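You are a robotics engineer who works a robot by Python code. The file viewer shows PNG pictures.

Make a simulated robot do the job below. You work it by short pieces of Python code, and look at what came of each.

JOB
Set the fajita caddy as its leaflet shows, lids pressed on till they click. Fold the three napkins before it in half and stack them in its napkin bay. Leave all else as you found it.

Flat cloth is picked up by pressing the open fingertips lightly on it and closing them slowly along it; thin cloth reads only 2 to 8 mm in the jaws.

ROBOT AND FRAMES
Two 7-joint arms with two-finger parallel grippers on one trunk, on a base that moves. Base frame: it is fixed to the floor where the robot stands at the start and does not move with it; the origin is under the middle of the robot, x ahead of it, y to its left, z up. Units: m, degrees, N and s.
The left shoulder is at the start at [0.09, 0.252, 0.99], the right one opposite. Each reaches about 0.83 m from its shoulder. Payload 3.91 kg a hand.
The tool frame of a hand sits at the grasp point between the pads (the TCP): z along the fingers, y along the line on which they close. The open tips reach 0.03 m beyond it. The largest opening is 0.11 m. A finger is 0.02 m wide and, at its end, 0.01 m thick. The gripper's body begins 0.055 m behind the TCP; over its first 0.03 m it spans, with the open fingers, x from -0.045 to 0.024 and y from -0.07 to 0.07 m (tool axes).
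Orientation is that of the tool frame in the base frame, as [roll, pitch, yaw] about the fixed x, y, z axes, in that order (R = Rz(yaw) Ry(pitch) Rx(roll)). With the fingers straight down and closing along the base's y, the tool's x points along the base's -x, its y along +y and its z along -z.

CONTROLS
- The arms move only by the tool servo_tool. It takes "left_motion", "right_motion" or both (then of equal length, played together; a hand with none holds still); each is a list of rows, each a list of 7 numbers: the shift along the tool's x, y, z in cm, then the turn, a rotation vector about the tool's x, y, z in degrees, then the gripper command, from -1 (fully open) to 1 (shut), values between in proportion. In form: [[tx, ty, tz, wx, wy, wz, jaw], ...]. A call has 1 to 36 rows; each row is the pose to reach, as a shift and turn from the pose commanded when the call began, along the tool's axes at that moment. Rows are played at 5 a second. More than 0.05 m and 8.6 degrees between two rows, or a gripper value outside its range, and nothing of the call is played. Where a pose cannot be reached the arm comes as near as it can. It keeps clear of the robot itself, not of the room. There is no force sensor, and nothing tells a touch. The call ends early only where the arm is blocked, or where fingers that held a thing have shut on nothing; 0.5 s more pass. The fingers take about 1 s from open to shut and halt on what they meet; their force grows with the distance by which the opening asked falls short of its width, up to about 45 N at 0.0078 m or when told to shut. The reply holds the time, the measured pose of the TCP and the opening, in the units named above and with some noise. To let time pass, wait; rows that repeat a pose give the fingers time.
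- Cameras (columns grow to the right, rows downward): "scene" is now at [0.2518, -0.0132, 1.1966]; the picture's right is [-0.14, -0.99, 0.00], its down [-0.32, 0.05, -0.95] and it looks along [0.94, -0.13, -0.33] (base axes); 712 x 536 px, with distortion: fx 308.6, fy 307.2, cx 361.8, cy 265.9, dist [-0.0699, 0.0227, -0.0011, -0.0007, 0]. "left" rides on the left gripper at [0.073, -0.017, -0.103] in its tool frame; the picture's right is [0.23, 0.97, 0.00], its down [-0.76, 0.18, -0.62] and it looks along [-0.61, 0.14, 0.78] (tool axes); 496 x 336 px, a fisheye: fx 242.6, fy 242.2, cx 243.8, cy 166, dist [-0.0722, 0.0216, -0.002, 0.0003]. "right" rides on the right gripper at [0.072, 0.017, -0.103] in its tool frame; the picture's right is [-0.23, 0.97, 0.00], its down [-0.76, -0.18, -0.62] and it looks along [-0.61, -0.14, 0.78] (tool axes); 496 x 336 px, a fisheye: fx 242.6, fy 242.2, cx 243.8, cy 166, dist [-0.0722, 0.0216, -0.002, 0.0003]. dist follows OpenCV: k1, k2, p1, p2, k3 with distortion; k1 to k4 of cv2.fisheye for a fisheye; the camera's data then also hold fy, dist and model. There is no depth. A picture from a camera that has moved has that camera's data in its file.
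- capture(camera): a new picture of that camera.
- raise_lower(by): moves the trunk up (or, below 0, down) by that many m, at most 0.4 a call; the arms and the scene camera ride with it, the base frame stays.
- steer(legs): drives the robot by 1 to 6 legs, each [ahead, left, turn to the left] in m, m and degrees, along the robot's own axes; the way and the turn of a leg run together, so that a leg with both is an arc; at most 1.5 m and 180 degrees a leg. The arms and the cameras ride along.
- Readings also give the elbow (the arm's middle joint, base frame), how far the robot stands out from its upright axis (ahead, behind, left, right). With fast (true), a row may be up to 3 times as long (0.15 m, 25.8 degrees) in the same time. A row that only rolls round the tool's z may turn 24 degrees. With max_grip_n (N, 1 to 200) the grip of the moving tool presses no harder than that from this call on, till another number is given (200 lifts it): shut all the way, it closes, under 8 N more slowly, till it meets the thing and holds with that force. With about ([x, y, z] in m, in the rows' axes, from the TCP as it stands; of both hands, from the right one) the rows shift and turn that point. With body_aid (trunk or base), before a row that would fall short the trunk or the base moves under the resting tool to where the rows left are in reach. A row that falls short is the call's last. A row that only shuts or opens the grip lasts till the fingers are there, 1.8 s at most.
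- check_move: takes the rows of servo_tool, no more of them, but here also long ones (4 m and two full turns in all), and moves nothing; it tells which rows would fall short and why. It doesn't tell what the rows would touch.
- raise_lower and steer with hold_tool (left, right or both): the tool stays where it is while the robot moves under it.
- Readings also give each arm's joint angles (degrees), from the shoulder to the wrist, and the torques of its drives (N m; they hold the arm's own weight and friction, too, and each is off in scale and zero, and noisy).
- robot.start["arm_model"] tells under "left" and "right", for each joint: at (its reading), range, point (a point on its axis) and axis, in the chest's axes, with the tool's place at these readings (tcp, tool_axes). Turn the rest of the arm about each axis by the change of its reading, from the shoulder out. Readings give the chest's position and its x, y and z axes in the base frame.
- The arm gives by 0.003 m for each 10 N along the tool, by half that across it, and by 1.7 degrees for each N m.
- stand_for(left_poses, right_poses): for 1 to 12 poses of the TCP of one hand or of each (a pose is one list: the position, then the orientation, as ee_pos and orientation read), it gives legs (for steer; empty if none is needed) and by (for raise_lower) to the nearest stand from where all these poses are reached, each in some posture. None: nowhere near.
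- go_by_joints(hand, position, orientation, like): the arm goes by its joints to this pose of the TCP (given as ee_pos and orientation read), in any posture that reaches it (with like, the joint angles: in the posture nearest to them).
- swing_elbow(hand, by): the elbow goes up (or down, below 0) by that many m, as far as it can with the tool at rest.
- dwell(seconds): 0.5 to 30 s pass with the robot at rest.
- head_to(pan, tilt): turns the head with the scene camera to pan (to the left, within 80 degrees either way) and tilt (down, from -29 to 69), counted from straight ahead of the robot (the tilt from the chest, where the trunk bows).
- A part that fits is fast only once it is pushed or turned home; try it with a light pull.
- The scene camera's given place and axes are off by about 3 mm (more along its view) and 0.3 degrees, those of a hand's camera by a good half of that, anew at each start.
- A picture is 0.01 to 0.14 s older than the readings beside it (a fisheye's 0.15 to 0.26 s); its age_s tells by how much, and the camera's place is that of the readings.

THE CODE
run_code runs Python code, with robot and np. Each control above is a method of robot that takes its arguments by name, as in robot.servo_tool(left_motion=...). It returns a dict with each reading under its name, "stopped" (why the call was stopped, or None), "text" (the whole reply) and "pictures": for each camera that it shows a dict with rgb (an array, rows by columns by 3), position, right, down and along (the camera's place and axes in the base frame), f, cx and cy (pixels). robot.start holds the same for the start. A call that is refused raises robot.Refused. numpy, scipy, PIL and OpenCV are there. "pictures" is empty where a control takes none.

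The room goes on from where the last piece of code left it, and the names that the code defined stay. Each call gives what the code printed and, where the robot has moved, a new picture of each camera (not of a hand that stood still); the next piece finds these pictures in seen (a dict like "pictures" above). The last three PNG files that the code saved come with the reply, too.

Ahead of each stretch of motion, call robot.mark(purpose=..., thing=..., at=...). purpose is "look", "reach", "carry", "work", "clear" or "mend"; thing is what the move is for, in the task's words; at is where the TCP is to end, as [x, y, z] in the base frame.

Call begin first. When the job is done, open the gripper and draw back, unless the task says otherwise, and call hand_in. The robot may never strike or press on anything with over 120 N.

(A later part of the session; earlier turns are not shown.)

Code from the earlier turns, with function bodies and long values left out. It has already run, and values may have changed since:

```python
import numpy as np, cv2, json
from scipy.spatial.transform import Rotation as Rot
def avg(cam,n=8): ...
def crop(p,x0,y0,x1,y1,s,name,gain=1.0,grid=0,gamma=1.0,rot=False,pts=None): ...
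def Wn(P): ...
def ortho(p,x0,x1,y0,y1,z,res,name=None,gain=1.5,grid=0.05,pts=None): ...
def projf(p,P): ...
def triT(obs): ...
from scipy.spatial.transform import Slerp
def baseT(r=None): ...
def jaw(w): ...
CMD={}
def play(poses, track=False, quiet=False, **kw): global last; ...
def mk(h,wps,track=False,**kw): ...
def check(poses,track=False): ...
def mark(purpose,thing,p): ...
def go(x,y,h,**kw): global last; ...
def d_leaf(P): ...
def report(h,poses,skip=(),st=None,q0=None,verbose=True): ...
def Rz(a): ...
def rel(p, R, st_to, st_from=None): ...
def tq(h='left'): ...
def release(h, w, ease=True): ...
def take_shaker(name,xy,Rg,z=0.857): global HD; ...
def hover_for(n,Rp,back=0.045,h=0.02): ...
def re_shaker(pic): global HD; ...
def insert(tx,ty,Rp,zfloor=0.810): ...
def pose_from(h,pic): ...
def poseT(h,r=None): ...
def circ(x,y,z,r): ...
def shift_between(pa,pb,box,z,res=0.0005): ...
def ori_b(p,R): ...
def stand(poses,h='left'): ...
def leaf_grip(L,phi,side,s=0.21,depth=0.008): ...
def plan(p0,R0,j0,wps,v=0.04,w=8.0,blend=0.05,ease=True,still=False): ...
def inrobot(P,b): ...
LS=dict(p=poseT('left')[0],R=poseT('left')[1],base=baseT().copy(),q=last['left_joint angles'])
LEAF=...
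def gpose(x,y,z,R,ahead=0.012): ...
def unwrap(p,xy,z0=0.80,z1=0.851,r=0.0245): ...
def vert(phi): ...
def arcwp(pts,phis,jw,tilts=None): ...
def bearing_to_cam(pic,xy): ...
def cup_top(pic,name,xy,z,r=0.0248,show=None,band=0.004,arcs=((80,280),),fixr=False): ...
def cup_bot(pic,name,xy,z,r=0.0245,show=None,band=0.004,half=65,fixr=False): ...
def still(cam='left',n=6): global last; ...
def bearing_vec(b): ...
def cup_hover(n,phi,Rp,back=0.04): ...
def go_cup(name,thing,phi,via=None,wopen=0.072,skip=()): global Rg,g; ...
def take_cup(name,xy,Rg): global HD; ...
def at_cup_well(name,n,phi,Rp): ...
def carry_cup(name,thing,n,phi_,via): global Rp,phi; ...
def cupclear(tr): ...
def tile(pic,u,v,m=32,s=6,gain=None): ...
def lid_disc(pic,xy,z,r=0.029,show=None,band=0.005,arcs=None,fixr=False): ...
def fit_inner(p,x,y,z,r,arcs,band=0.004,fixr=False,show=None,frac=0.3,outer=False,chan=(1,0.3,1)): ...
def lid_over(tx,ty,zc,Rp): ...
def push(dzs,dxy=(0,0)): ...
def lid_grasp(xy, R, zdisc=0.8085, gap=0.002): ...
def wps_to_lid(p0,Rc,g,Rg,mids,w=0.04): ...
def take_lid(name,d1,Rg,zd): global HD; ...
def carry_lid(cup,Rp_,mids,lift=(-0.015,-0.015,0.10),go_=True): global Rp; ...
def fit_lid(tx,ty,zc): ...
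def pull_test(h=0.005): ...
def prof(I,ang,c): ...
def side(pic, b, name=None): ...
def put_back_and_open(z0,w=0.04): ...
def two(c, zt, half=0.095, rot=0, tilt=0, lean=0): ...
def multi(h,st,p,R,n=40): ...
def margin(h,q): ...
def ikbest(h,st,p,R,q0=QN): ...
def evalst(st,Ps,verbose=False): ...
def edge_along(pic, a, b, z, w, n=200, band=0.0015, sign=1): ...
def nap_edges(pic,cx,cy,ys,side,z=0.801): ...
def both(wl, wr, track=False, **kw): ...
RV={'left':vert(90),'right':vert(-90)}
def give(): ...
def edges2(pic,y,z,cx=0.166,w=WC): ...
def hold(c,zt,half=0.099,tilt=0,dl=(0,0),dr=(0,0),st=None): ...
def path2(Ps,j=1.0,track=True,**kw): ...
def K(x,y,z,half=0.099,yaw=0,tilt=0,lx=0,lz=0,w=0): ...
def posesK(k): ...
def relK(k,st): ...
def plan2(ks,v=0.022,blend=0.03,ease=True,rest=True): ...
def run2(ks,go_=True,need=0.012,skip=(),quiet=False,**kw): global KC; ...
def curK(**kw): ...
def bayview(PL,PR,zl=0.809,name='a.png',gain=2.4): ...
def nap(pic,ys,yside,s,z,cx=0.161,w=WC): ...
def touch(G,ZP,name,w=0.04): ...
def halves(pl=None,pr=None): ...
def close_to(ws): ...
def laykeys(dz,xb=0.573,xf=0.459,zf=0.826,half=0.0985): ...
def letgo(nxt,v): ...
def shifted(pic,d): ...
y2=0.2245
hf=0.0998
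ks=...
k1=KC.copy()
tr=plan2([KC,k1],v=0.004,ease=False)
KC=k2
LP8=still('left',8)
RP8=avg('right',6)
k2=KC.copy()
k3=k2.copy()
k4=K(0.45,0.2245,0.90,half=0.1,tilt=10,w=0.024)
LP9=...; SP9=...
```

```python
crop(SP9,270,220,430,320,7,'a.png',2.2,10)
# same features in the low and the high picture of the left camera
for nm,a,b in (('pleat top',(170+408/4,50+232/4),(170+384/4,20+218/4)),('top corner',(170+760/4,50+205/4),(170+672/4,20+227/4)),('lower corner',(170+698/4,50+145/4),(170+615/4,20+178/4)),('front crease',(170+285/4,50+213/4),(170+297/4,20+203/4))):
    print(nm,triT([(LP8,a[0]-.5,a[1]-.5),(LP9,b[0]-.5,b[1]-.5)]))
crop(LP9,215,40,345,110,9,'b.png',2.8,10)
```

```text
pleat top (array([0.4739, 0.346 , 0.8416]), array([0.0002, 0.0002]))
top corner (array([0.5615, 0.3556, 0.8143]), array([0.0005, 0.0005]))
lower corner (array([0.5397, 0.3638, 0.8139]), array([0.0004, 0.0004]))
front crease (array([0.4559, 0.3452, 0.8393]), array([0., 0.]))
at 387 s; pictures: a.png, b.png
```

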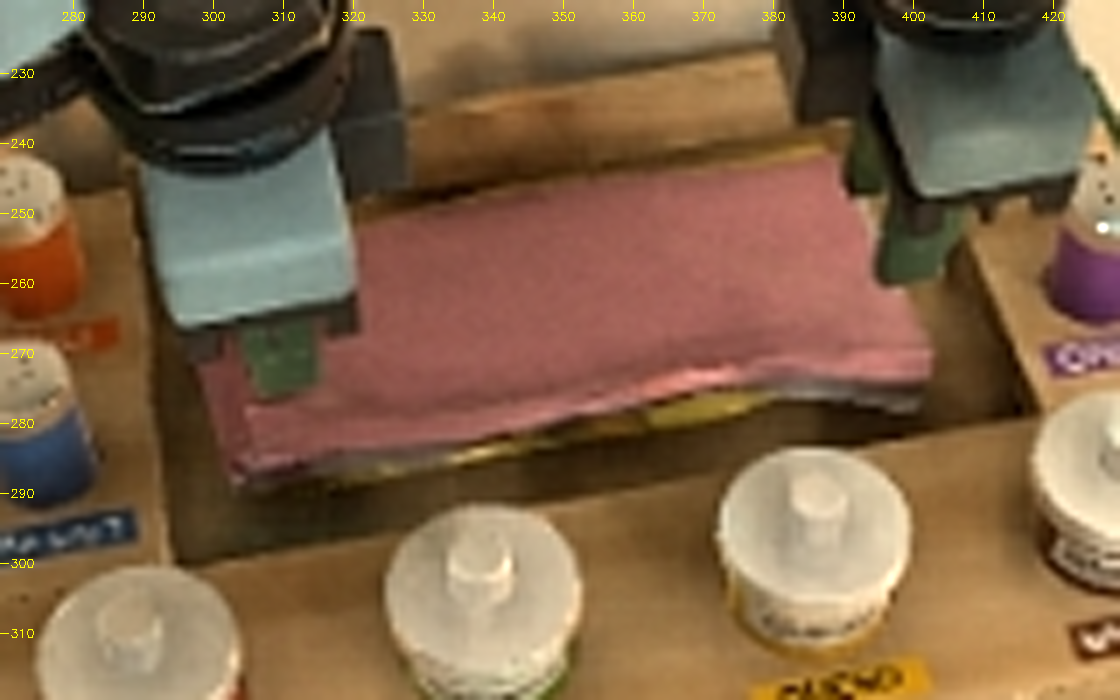

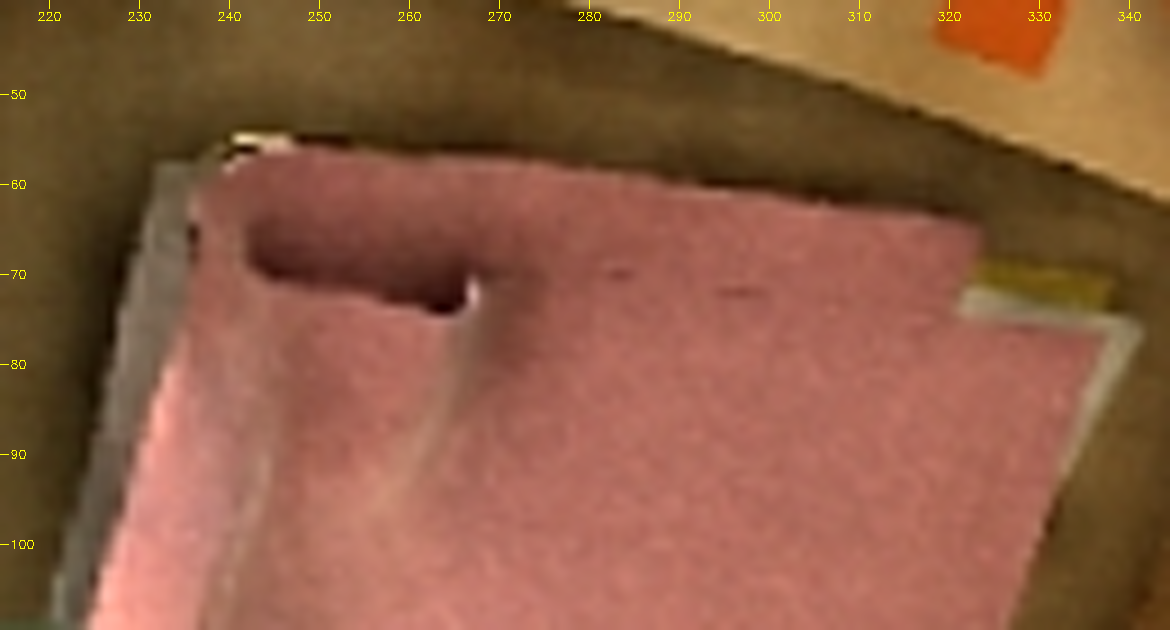

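```python
def tipL(x,y,z,tilt=3,w=0.0):
    R=Rot.from_euler('y',-tilt,degrees=True).as_matrix()@RV['left'];return (np.array([x,y,z])-0.03*R[:,2],R,jaw(w))
ys=0.334
tr=mk('left',[tipL(0.495,ys,0.865,5,0.008),tipL(0.508,ys,0.835)],track=True,v=0.018,still=False)+[tipL(0.507,ys,0.825),tipL(0.503,ys,0.8215),tipL(0.497,ys,0.8215),tipL(0.491,ys,0.8222),tipL(0.485,ys,0.823),tipL(0.480,ys,0.8237),tipL(0.480,ys,0.8237)]
res,_,_=report('left',tr);ck=check({'left':tr},True);print(ck)
if ck.startswith('every') and res['item'][0]>0.008:
    mark('work','pink napkin',tipL(0.45,ys,0.828)[0]);play({'left':tr},track=True)
    LQ1=still('left',8);RQ1=avg('right',8);bayview(LQ1,RQ1,zl=0.815,name='c.png',gain=2.2);crop(LQ1,170,50,400,210,4,'a.png',2.8)
```

```text
{'leafH': (1.019, 0), 'leafA': (0.609, 13), 'wall': (0.075, 6), 'item': (0.034, 12, 'red')} ikerr 0.0002 q [ 80.   7. -87.  51.  70. -75. -37.] elb [0.266 0.553 1.122]
every row is in reach
left n 14 at [0.4787 0.3352 0.853 ] err [ 0.2  1.2 -0.7] rot 0.1 w 0.0 q [79.0, 7.7, -85.1, 51.6, 68.6, -75.9, -36.7] elb [0.2644 0.5554 1.1178] chest z 1.2479
at 390 s; pictures: scene, left, c.png, a.png
```

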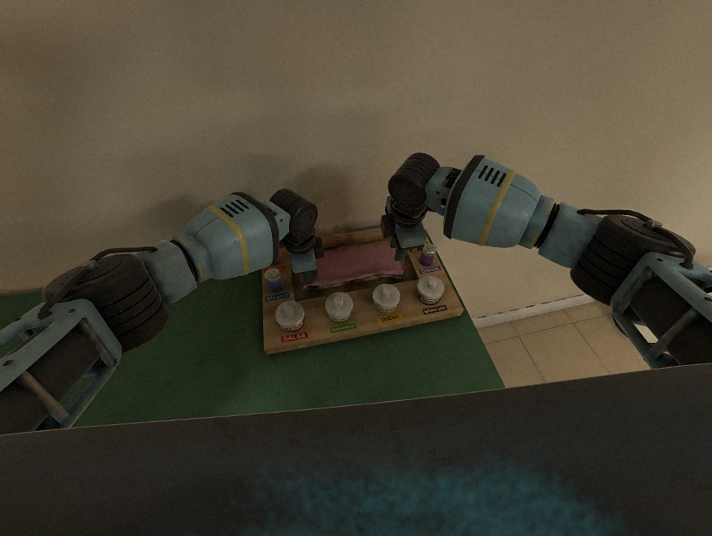

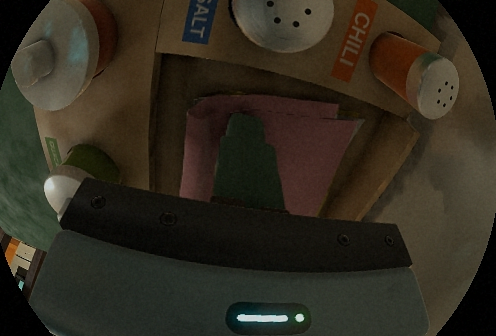

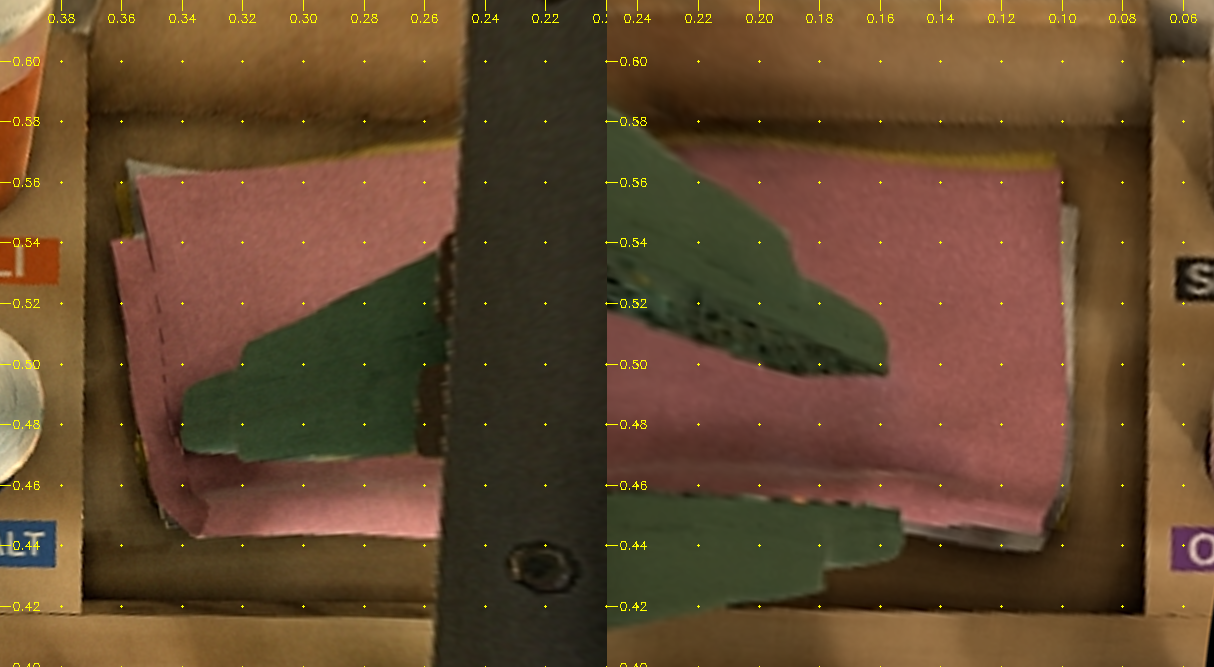

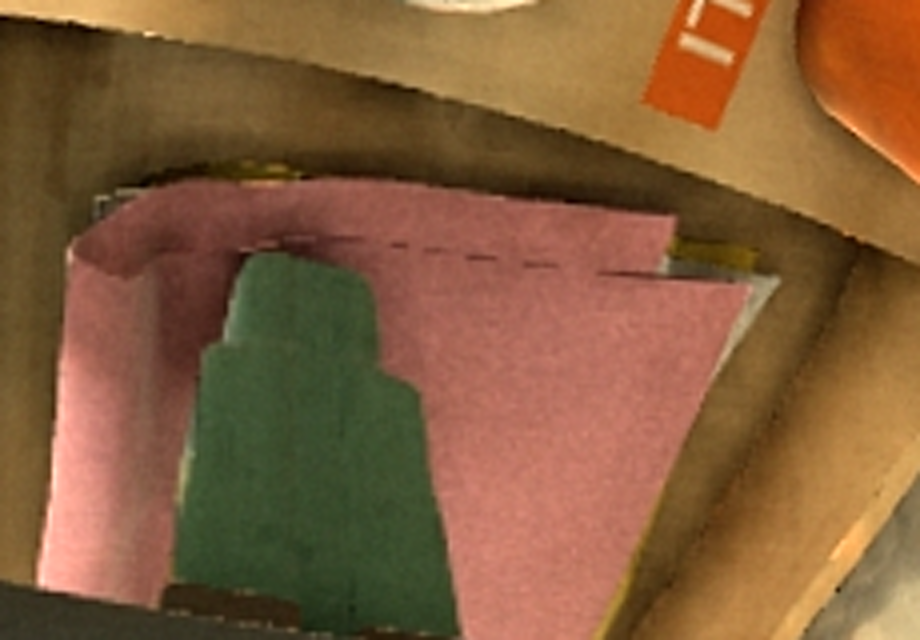

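```python
tr=[tipL(0.479,ys,0.8205),tipL(0.477,ys,0.8190),tipL(0.473,ys,0.8190),tipL(0.469,ys,0.8192),tipL(0.466,ys,0.8195),tipL(0.466,ys,0.8195)]
res,_,_=report('left',tr)
play({'left':tr},track=True)
LQ2=still('left',8);RQ2=avg('right',8);bayview(LQ2,RQ2,zl=0.815,name='c.png',gain=2.2);crop(LQ2,170,50,400,210,4,'a.png',2.8);print(tq('left'))
```

```text
{'leafH': (1.022, 5), 'leafA': (0.609, 5), 'wall': (0.104, 0), 'item': (0.025, 5, 'red')} ikerr 0.0001 q [ 78.   9. -86.  56.  68. -76. -34.] elb [0.264 0.565 1.114]
left n 6 at [0.4645 0.3348 0.8491] err [ 0.1  0.8 -0.3] rot 0.1 w 0.0 q [78.9, 9.6, -87.3, 56.6, 69.1, -75.4, -33.1] elb [0.2649 0.5667 1.117 ] chest z 1.2482
[20.58 -2.36  5.7   2.21  0.02 -0.16 -0.1 ]
at 392 s; pictures: scene, left, c.png, a.png
```

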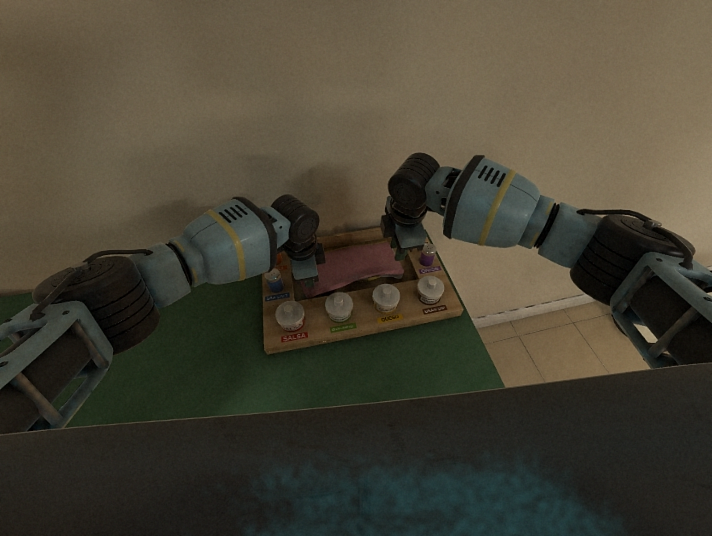

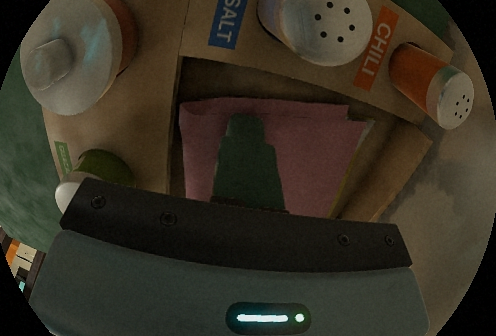

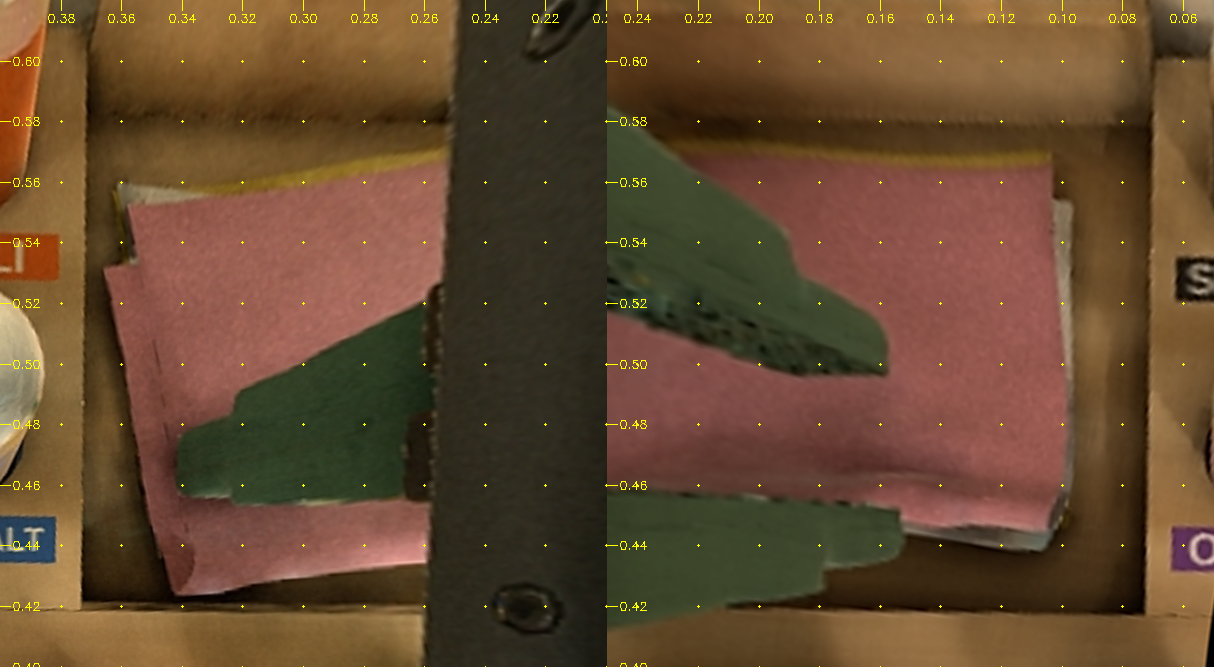

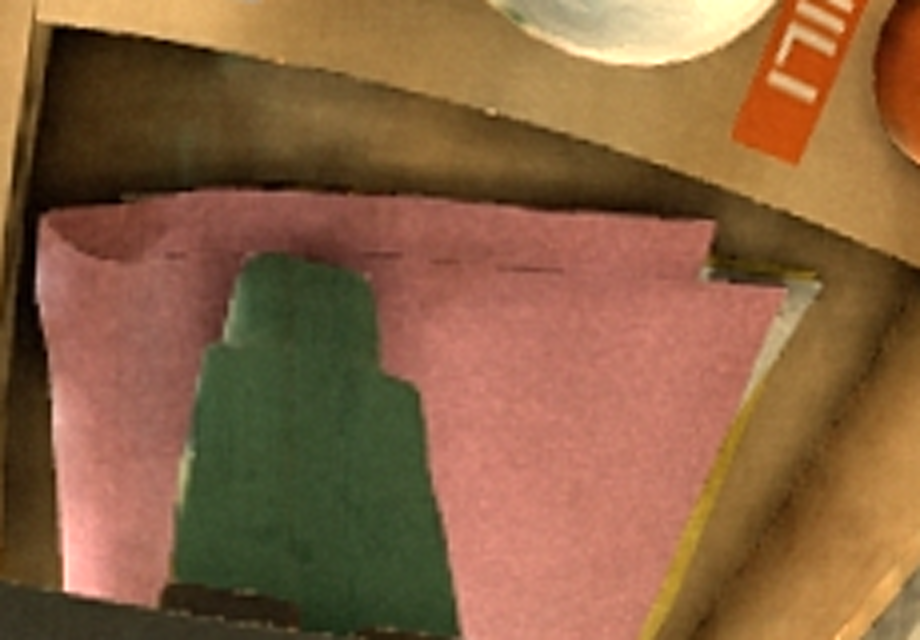

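```python
mark('mend','pink napkin',tipL(0.480,ys,0.819)[0])
tr=[tipL(0.468,ys,0.8188),tipL(0.472,ys,0.8183),tipL(0.476,ys,0.8183),tipL(0.480,ys,0.8183),tipL(0.480,ys,0.8183)]
play({'left':tr},track=True)
LQ2=still('left',8);RQ2=avg('right',8);bayview(LQ2,RQ2,zl=0.815,name='c.png',gain=2.2);crop(LQ2,150,50,400,210,4,'a.png',2.8);print(tq('left'))
```

```text
left n 5 at [0.4789 0.3349 0.8482] err [ 0.5  0.9 -0. ] rot 0.1 w 0.0 q [79.1, 7.3, -86.6, 50.5, 69.8, -74.7, -37.0] elb [0.2643 0.5533 1.1192] chest z 1.2482
[20.85 -1.32  5.31  2.13 -0.07 -0.16 -0.06]
at 394 s; pictures: scene, left, c.png, a.png
```

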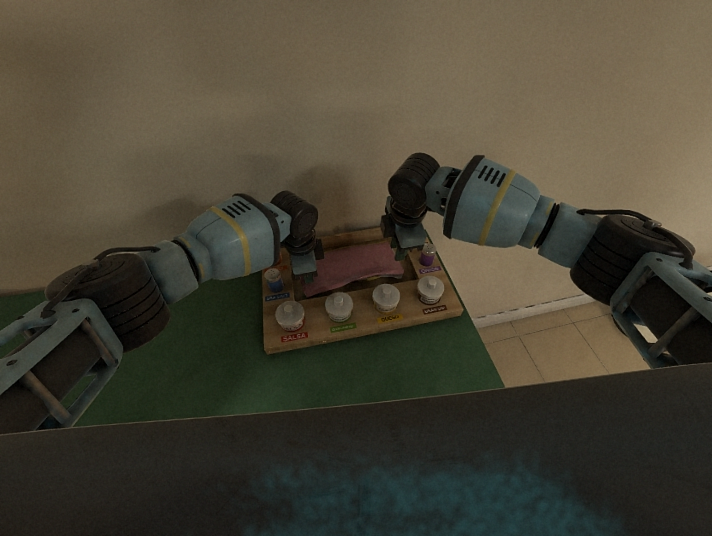

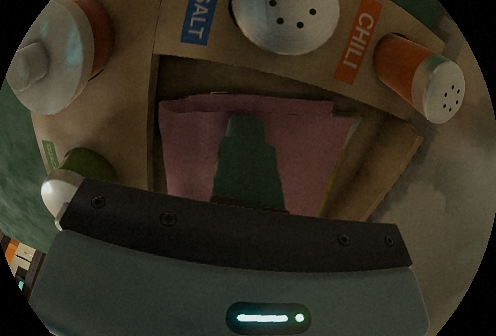

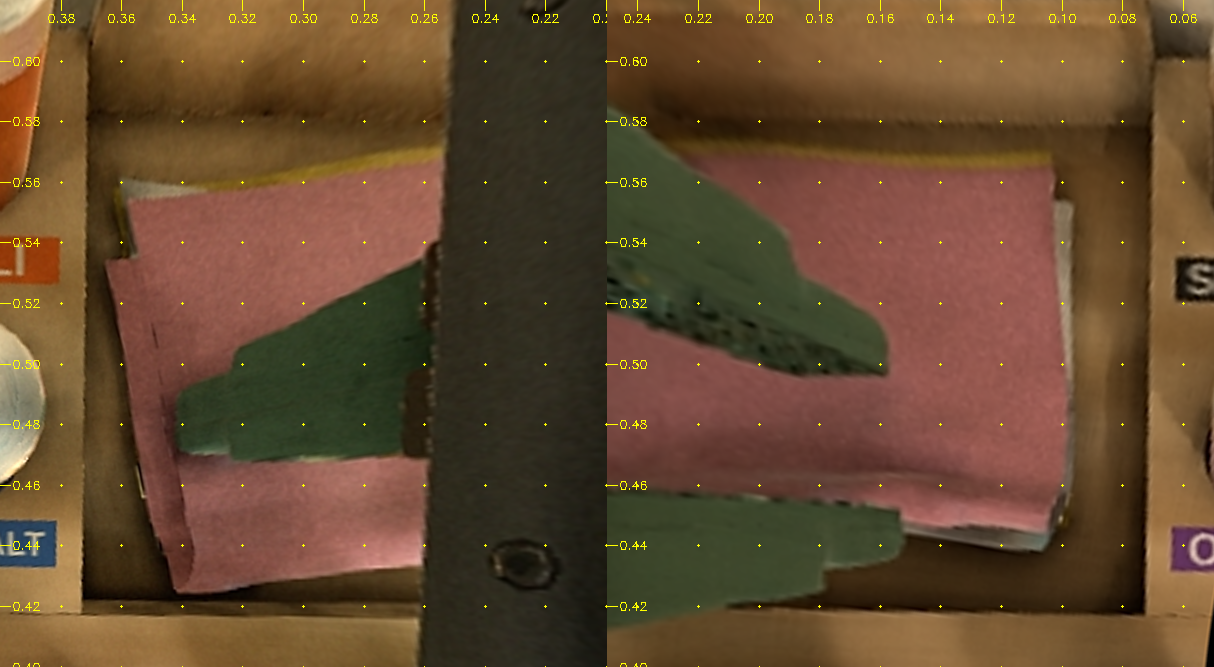

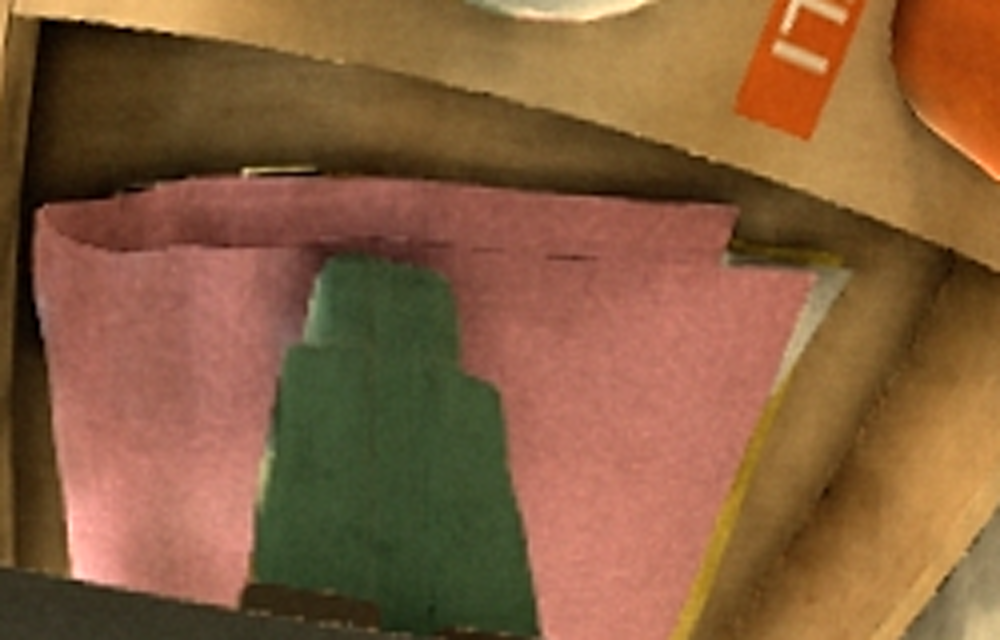

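```python
tr=mk('left',[tipL(0.480,ys,0.835),tipL(0.47,ys,0.90,8,0.03)],track=True,v=0.02)
mark('clear','pink napkin',tr[-1][0]);play({'left':tr},track=True)
LQ3=still('left',10);RQ3=avg('right',10);SQ3=avg('scene',10);bayview(LQ3,RQ3,zl=0.815,name='c.png',gain=2.2);crop(LQ3,170,20,380,210,4,'a.png',2.6);crop(SQ3,250,210,470,360,5,'b.png',2.2)
```

```text
left n 6 at [0.4662 0.3351 0.9294] err [ 0.4  1.1 -0.3] rot 0.2 w 0.03 q [85.4, 15.0, -86.1, 70.8, 68.3, -81.2, -25.5] elb [0.2777 0.5959 1.1543] chest z 1.2479
at 396 s; pictures: scene, left, c.png, a.png, b.png
```

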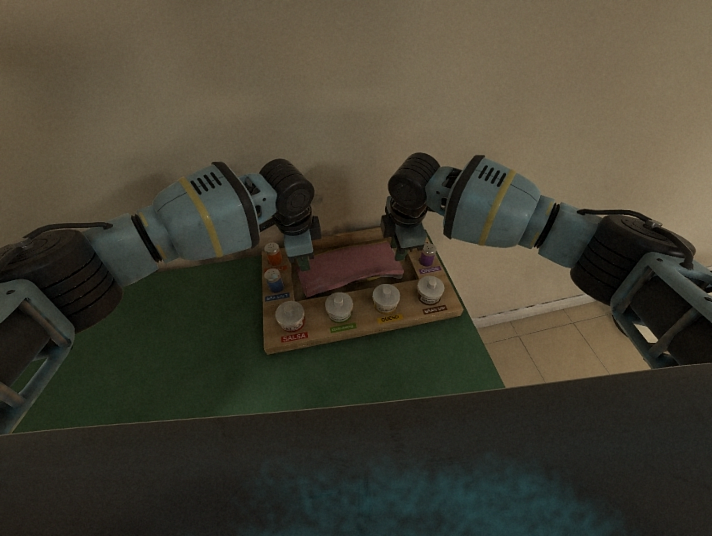

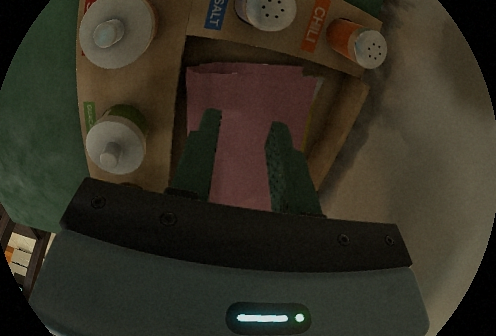

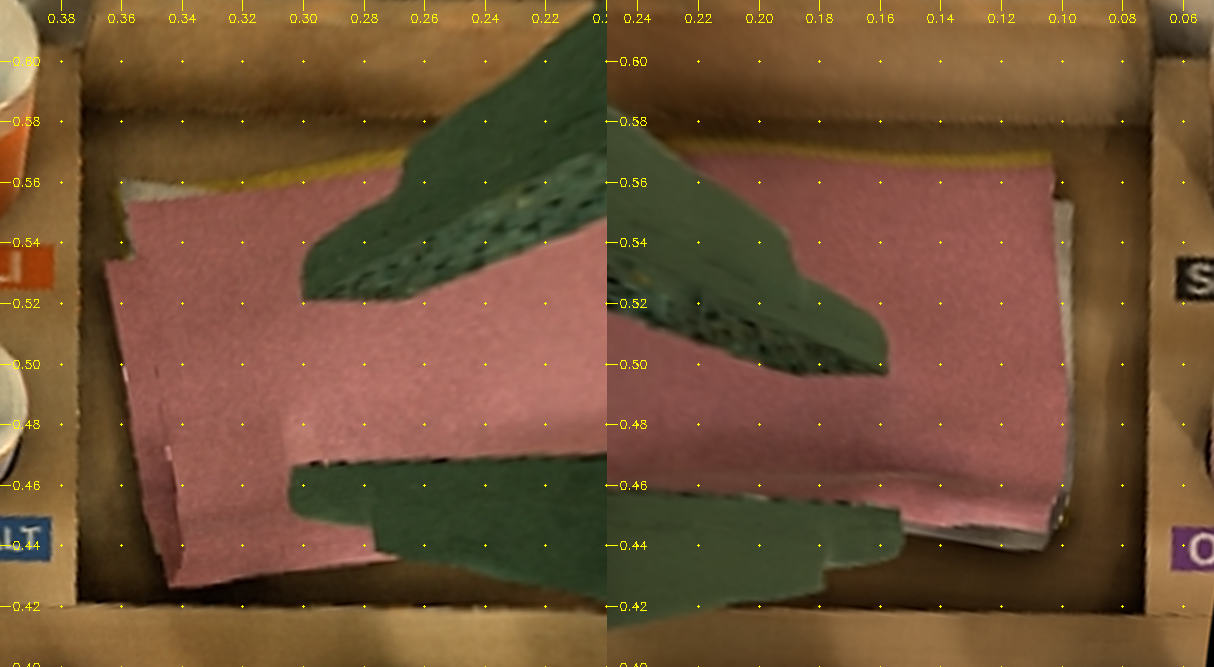

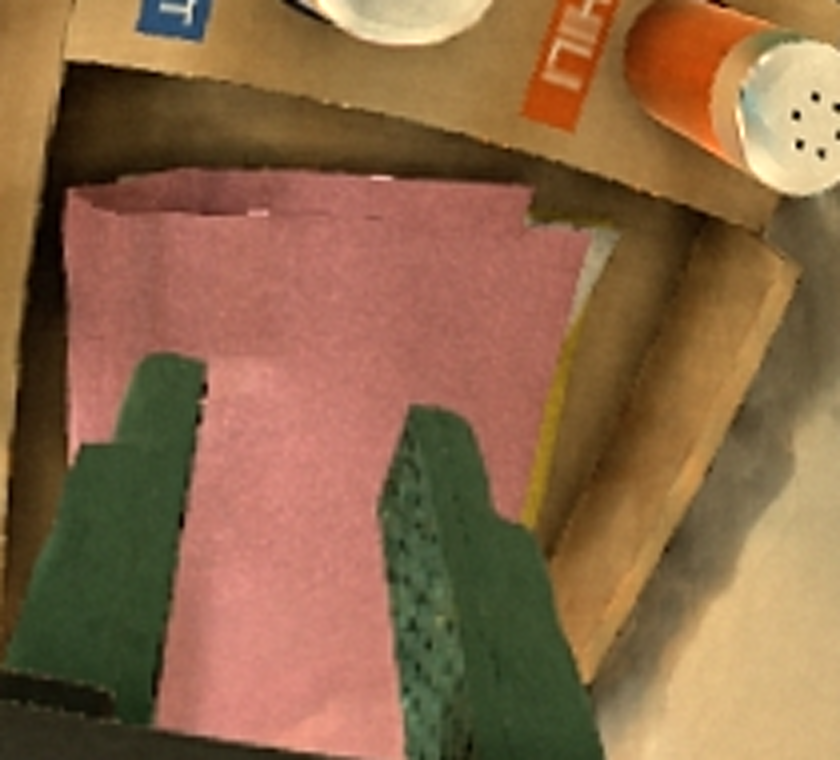

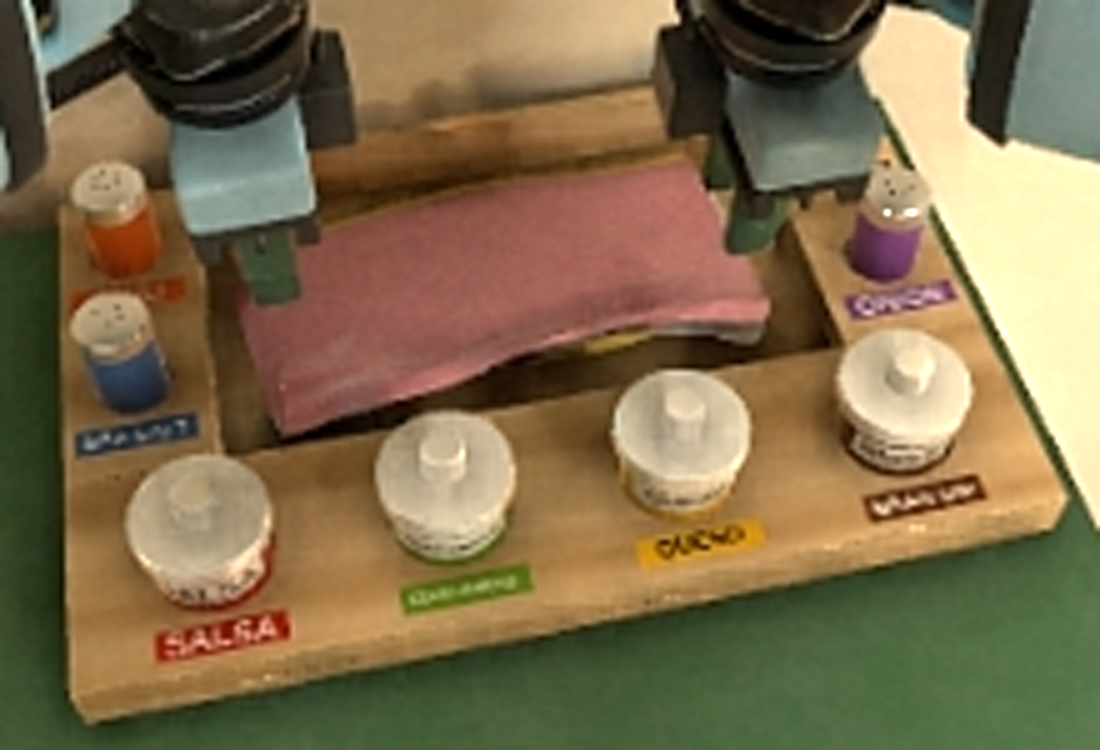

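```python
upN=np.array([0,0.5,0.866]);stS=tuple(LS['base'])
pH,RH=rel(LS['p']+0.105*upN,LS['R'],stS);print(pH,RH.round(2))
b=baseT();pRk=np.r_[b[:2],0]+Rz(b[2])@[0.36,-0.22,1.03];RRk=Rz(b[2])@vert(-90)
Rmid=Slerp([0,1],Rot.from_matrix([poseT('left')[1],RH]))
wl=[(np.array([0.44,0.36,1.0]),Rmid(0.03).as_matrix(),jaw(.04)),(np.array([0.40,0.70,1.10]),Rmid(0.45).as_matrix(),jaw(.04)),(pH,RH,jaw(.04))]
wr=[(np.array([0.42,0.12,1.0]),poseT('right')[1],jaw(.05)),(pRk,RRk,jaw(.11))]
trl=mk('left',wl,track=True,v=0.044,blend=0.04);trr=mk('right',wr,track=True,v=0.03,blend=0.03)
tr={'left':trl,'right':trr+[trr[-1]]*(len(trl)-len(trr))}
for h in tr: report(h,tr[h])
print(check(tr,True),len(trl))
pG,_=rel(LS['p'],LS['R'],stS)
print(check({'left':trl+[(pG,RH,0),(pG+[0,0,0.125],RH,1)]},True))
```

```text
[0.2381 1.0258 1.1415] [[-0.85  0.53 -0.  ]
 [ 0.43  0.68 -0.6 ]
 [-0.32 -0.5  -0.8 ]]
{'leafH': (0.609, 19), 'leafA': (0.469, 16), 'wall': (0.129, 0), 'item': (0.058, 0, 'red')} ikerr 0.0002 q [   0.  101.   -6.   37.  138. -113.  -72.] elb [0.041 0.901 1.295]
{'leafH': (1.075, 19), 'leafA': (0.959, 0), 'wall': (0.152, 0), 'item': (0.055, 0, 'brown')} ikerr 0.0001 q [ 81.  53. -71. 127.  82. -99. -19.] elb [ 0.067 -0.191  1.175]
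every row is in reach 20
every row is in reach
at 396 s; pictures: scene
```

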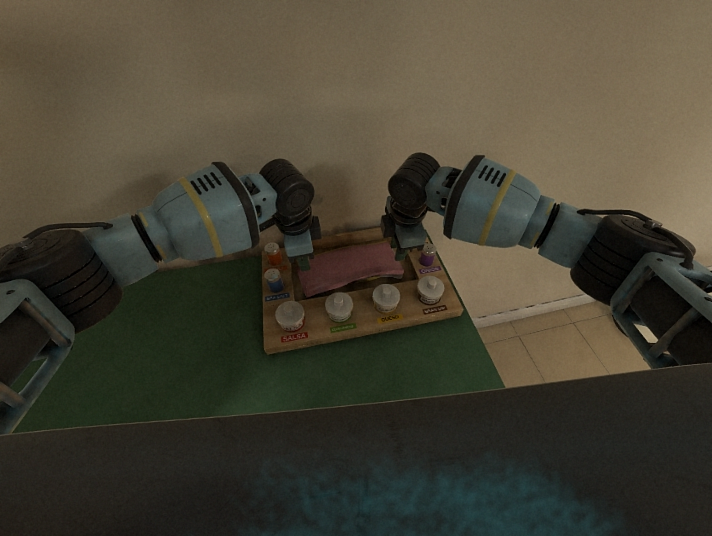

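```python
pHov=LS['p']+0.06*upN+[0,0,0.035]
pH,RH=rel(pHov,LS['R'],stS)
wl=[(np.array([0.44,0.36,1.0]),Rmid(0.03).as_matrix(),jaw(.04)),(np.array([0.39,0.70,1.10]),Rmid(0.45).as_matrix(),jaw(.04)),(pH,RH,jaw(.04))]
trl=mk('left',wl,track=True,v=0.044,blend=0.04)
tr={'left':trl,'right':trr+[trr[-1]]*(len(trl)-len(trr))}
for h in tr: report(h,tr[h])
ck=check(tr,True);print(ck)
if ck.startswith('every'):
    mark('reach','leaflet',pHov);play(tr,track=True)
    SF=avg('scene',10);crop(SF,250,210,470,360,5,'b.png',2.2);ortho(SF,0.30,0.66,-0.02,0.48,0.826,0.0005,'a.png',2.0,grid=0.02)
```

```text
{'leafH': (0.594, 18), 'leafA': (0.452, 16), 'wall': (0.13, 0), 'item': (0.059, 0, 'red')} ikerr 0.0002 q [  58.   98.  -48.   51.  126. -113.  -62.] elb [-0.003  0.912  1.275]
{'leafH': (1.075, 18), 'leafA': (0.959, 0), 'wall': (0.152, 0), 'item': (0.055, 0, 'brown')} ikerr 0.0001 q [ 81.  53. -71. 127.  82. -99. -19.] elb [ 0.067 -0.191  1.175]
every row is in reach
left n 19 at [0.2245 1.0098 1.139 ] err [0.6 1.4 1.5] rot 0.1 w 0.039 q [68.0, 96.6, -53.8, 50.1, 122.4, -115.2, -61.3] elb [-0.0014  0.9131  1.267 ] chest z 1.248
right n 19 at [0.2279 0.0682 1.0305] err [-0.6  0.1  0.5] rot 0.2 w 0.1098 q [81.7, 52.8, -71.8, 126.8, 81.7, -98.5, -18.6] elb [ 0.0664 -0.1915  1.1771] chest z 1.248
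at 400 s; pictures: scene, right, left, b.png, a.png
```

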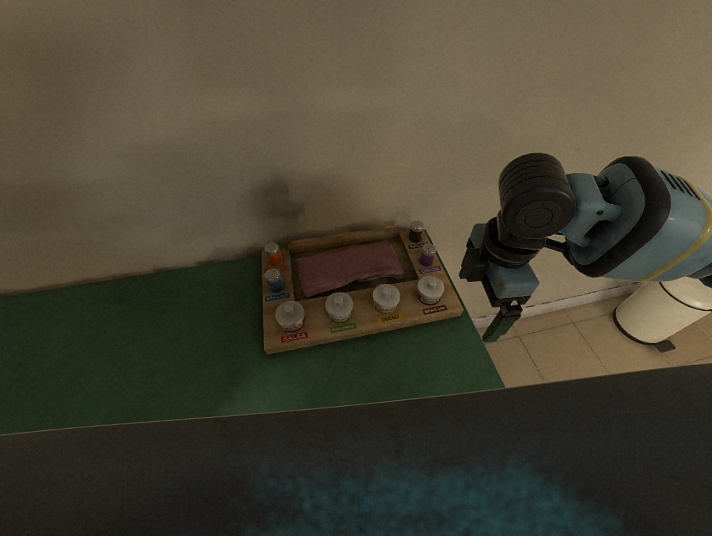

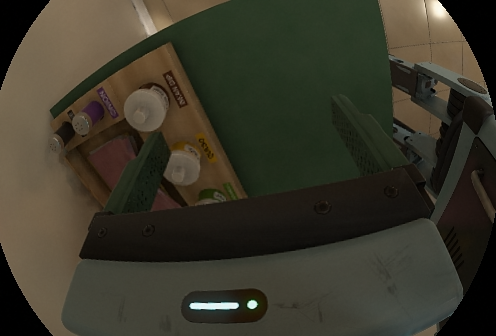

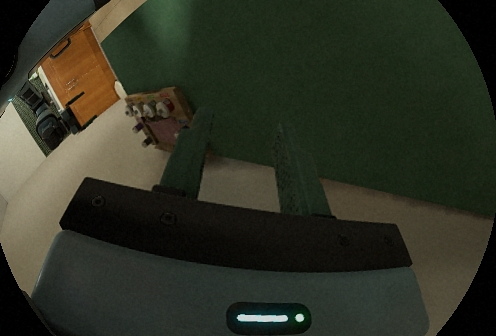

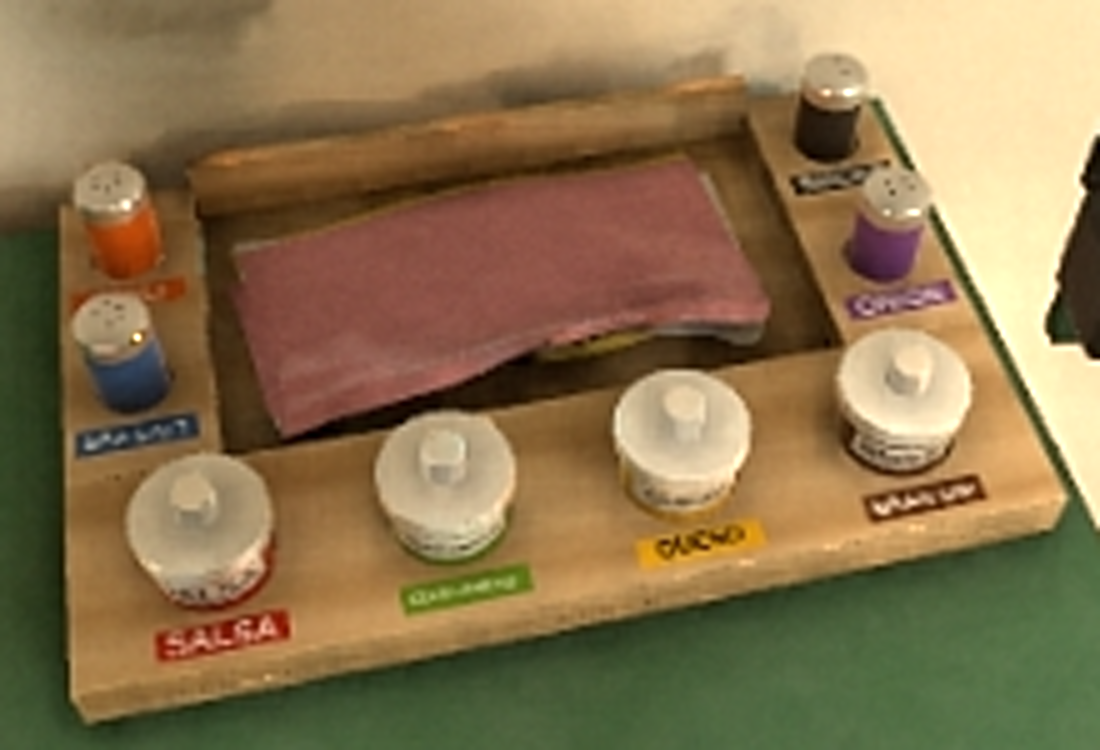

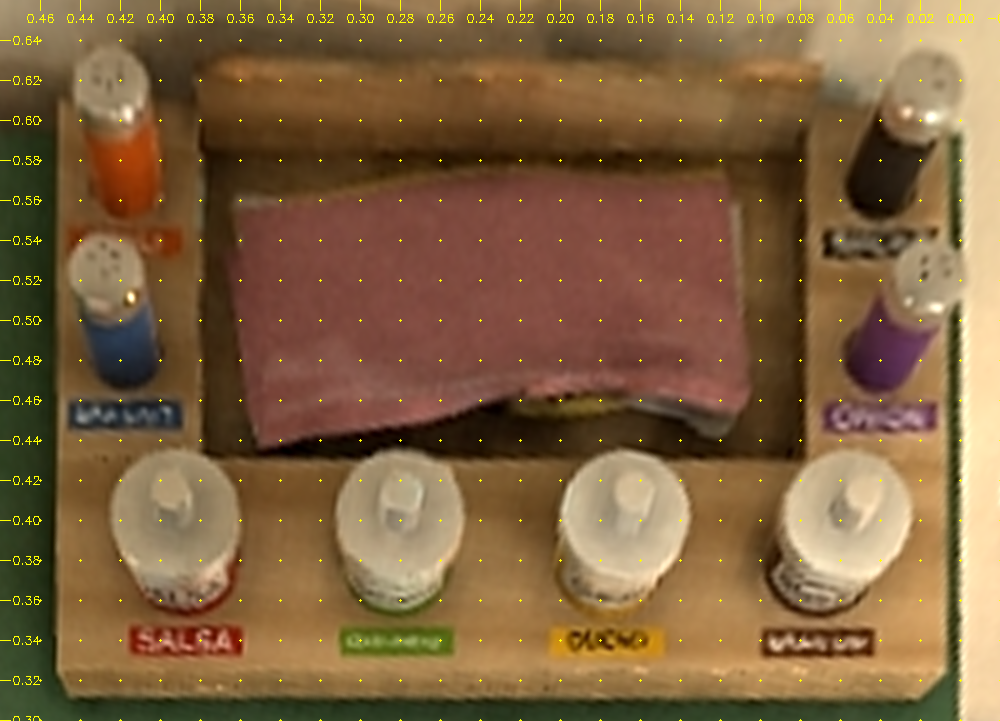

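```python
mark('reach','leaflet',pHov)
last=robot.head_to(pan=65,tilt=30);CMD.clear()
go(*stS);print(poseT('left')[0],pHov)
LL0=still('left',8);SL0=avg('scene',8)
top=[LEAF['o']+LEAF['s']*a+LEAF['n']*LEAF['lean']+[0,0,LEAF['h']] for a in np.linspace(0,LEAF['w'],30)]
crop(LL0,0,0,496,336,2,'a.png',2.0,pts=projf(LL0,Wn(np.array(top))));crop(SL0,100,100,612,500,2,'b.png',2.0,pts=projf(SL0,Wn(np.array(top)+[0,0,0.011])))
```

```text
base [-0.487   0.3938 30.8   ] None t 405.3 [0.43, 0.28, 0.89, 0.57]
[-0.6559  1.1172  1.1385] [-0.6703  1.1129  1.1375]
at 406 s; pictures: scene, right, left, a.png, b.png
```

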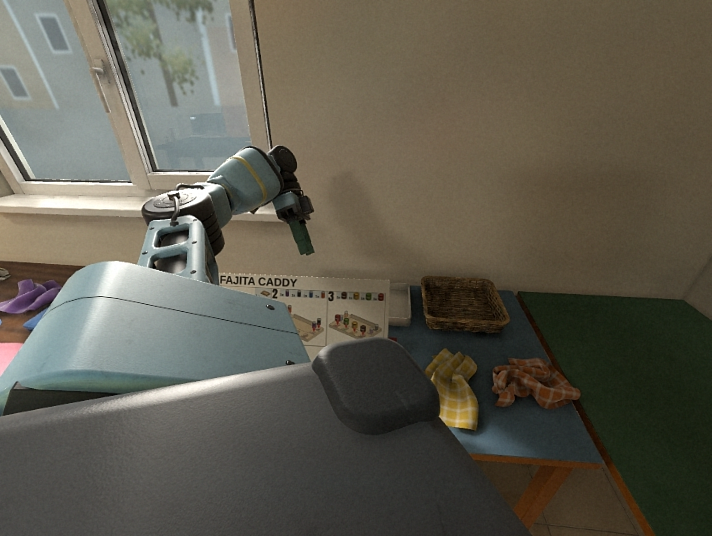

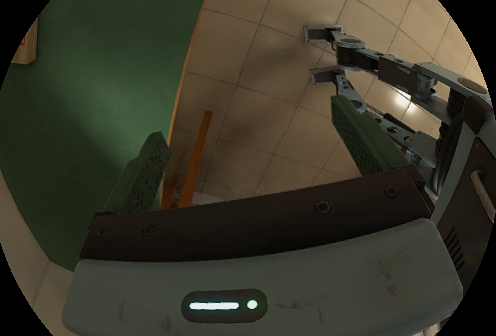

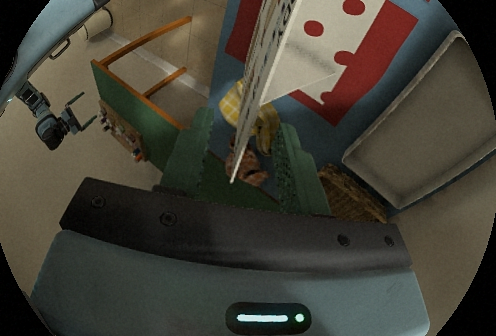

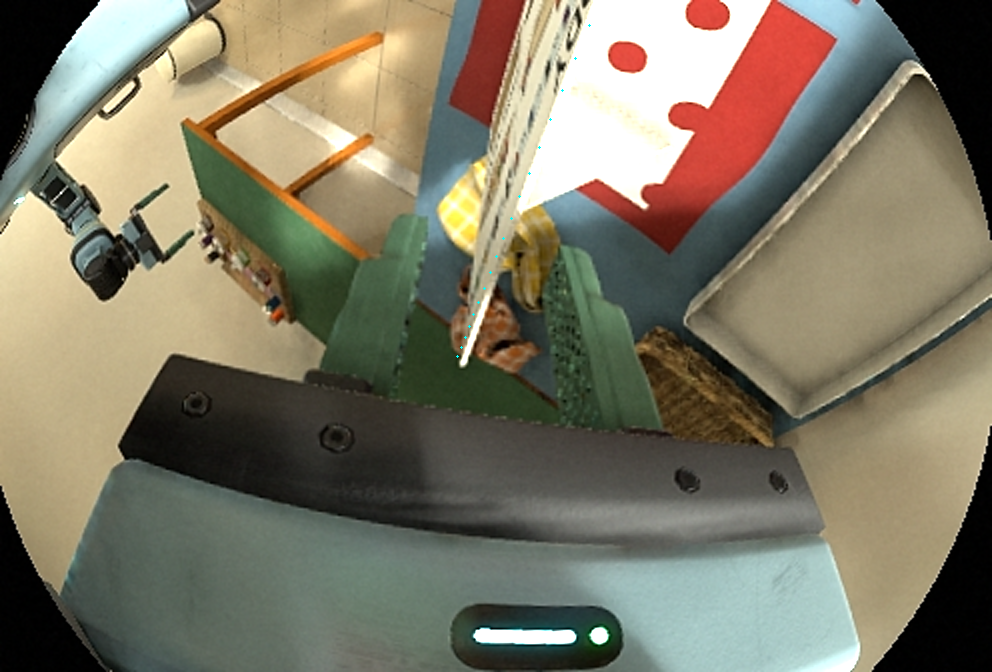

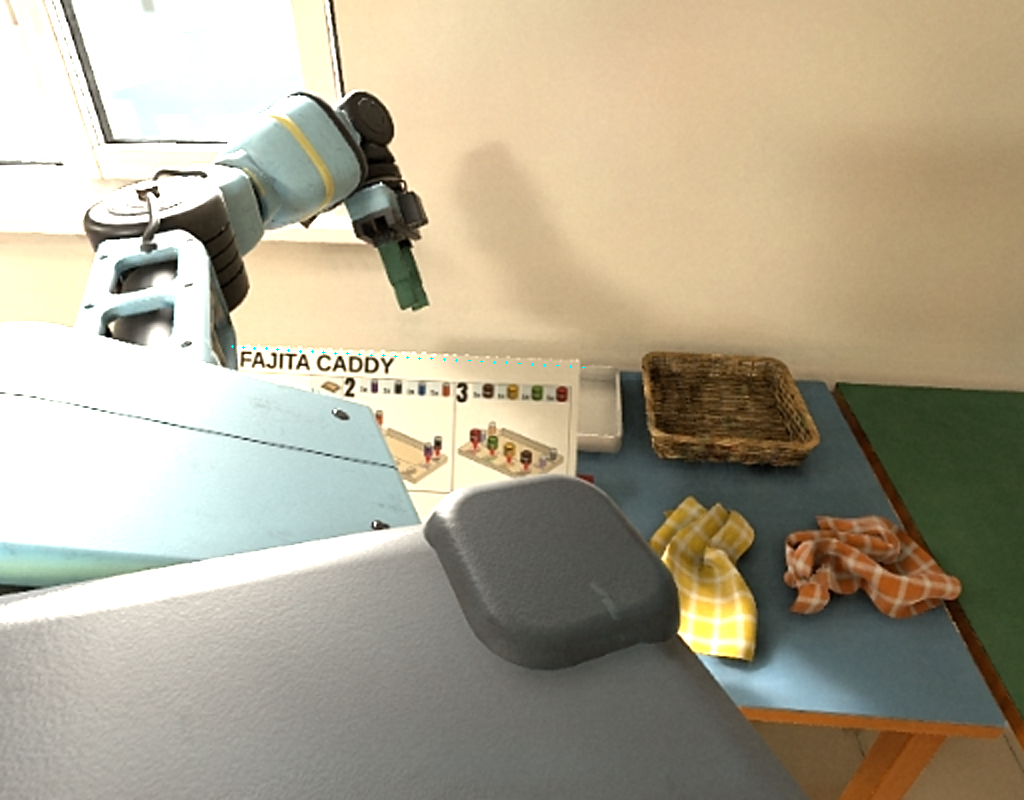

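```python
gp=LS['p']+[0.0,0.0008,0.001]
tr=mk('left',[(gp+0.05*upN,LS['R'],jaw(.04)),(gp,LS['R'],jaw(.03))],v=0.018,blend=0.01)+[(gp,LS['R'],jaw(.012))]
ck=check({'left':tr+[(gp+[0,0,0.125],LS['R'],1)]});print(ck)
if ck.startswith('every'):
    mark('reach','leaflet',gp);play({'left':tr})
    LL1=still('left',6);crop(LL1,120,0,400,230,3.5,'a.png',1.5)
```

```text
every row is in reach
left n 8 at [-0.6708  1.0835  1.0516] err [-0.5 -0.2  0.1] rot 0.1 w 0.0124 q [64.3, 104.5, -76.9, 63.9, 138.5, -95.2, -68.9] elb [-0.8028  0.8783  1.282 ] chest z 1.2477
at 409 s; pictures: scene, left, a.png
```

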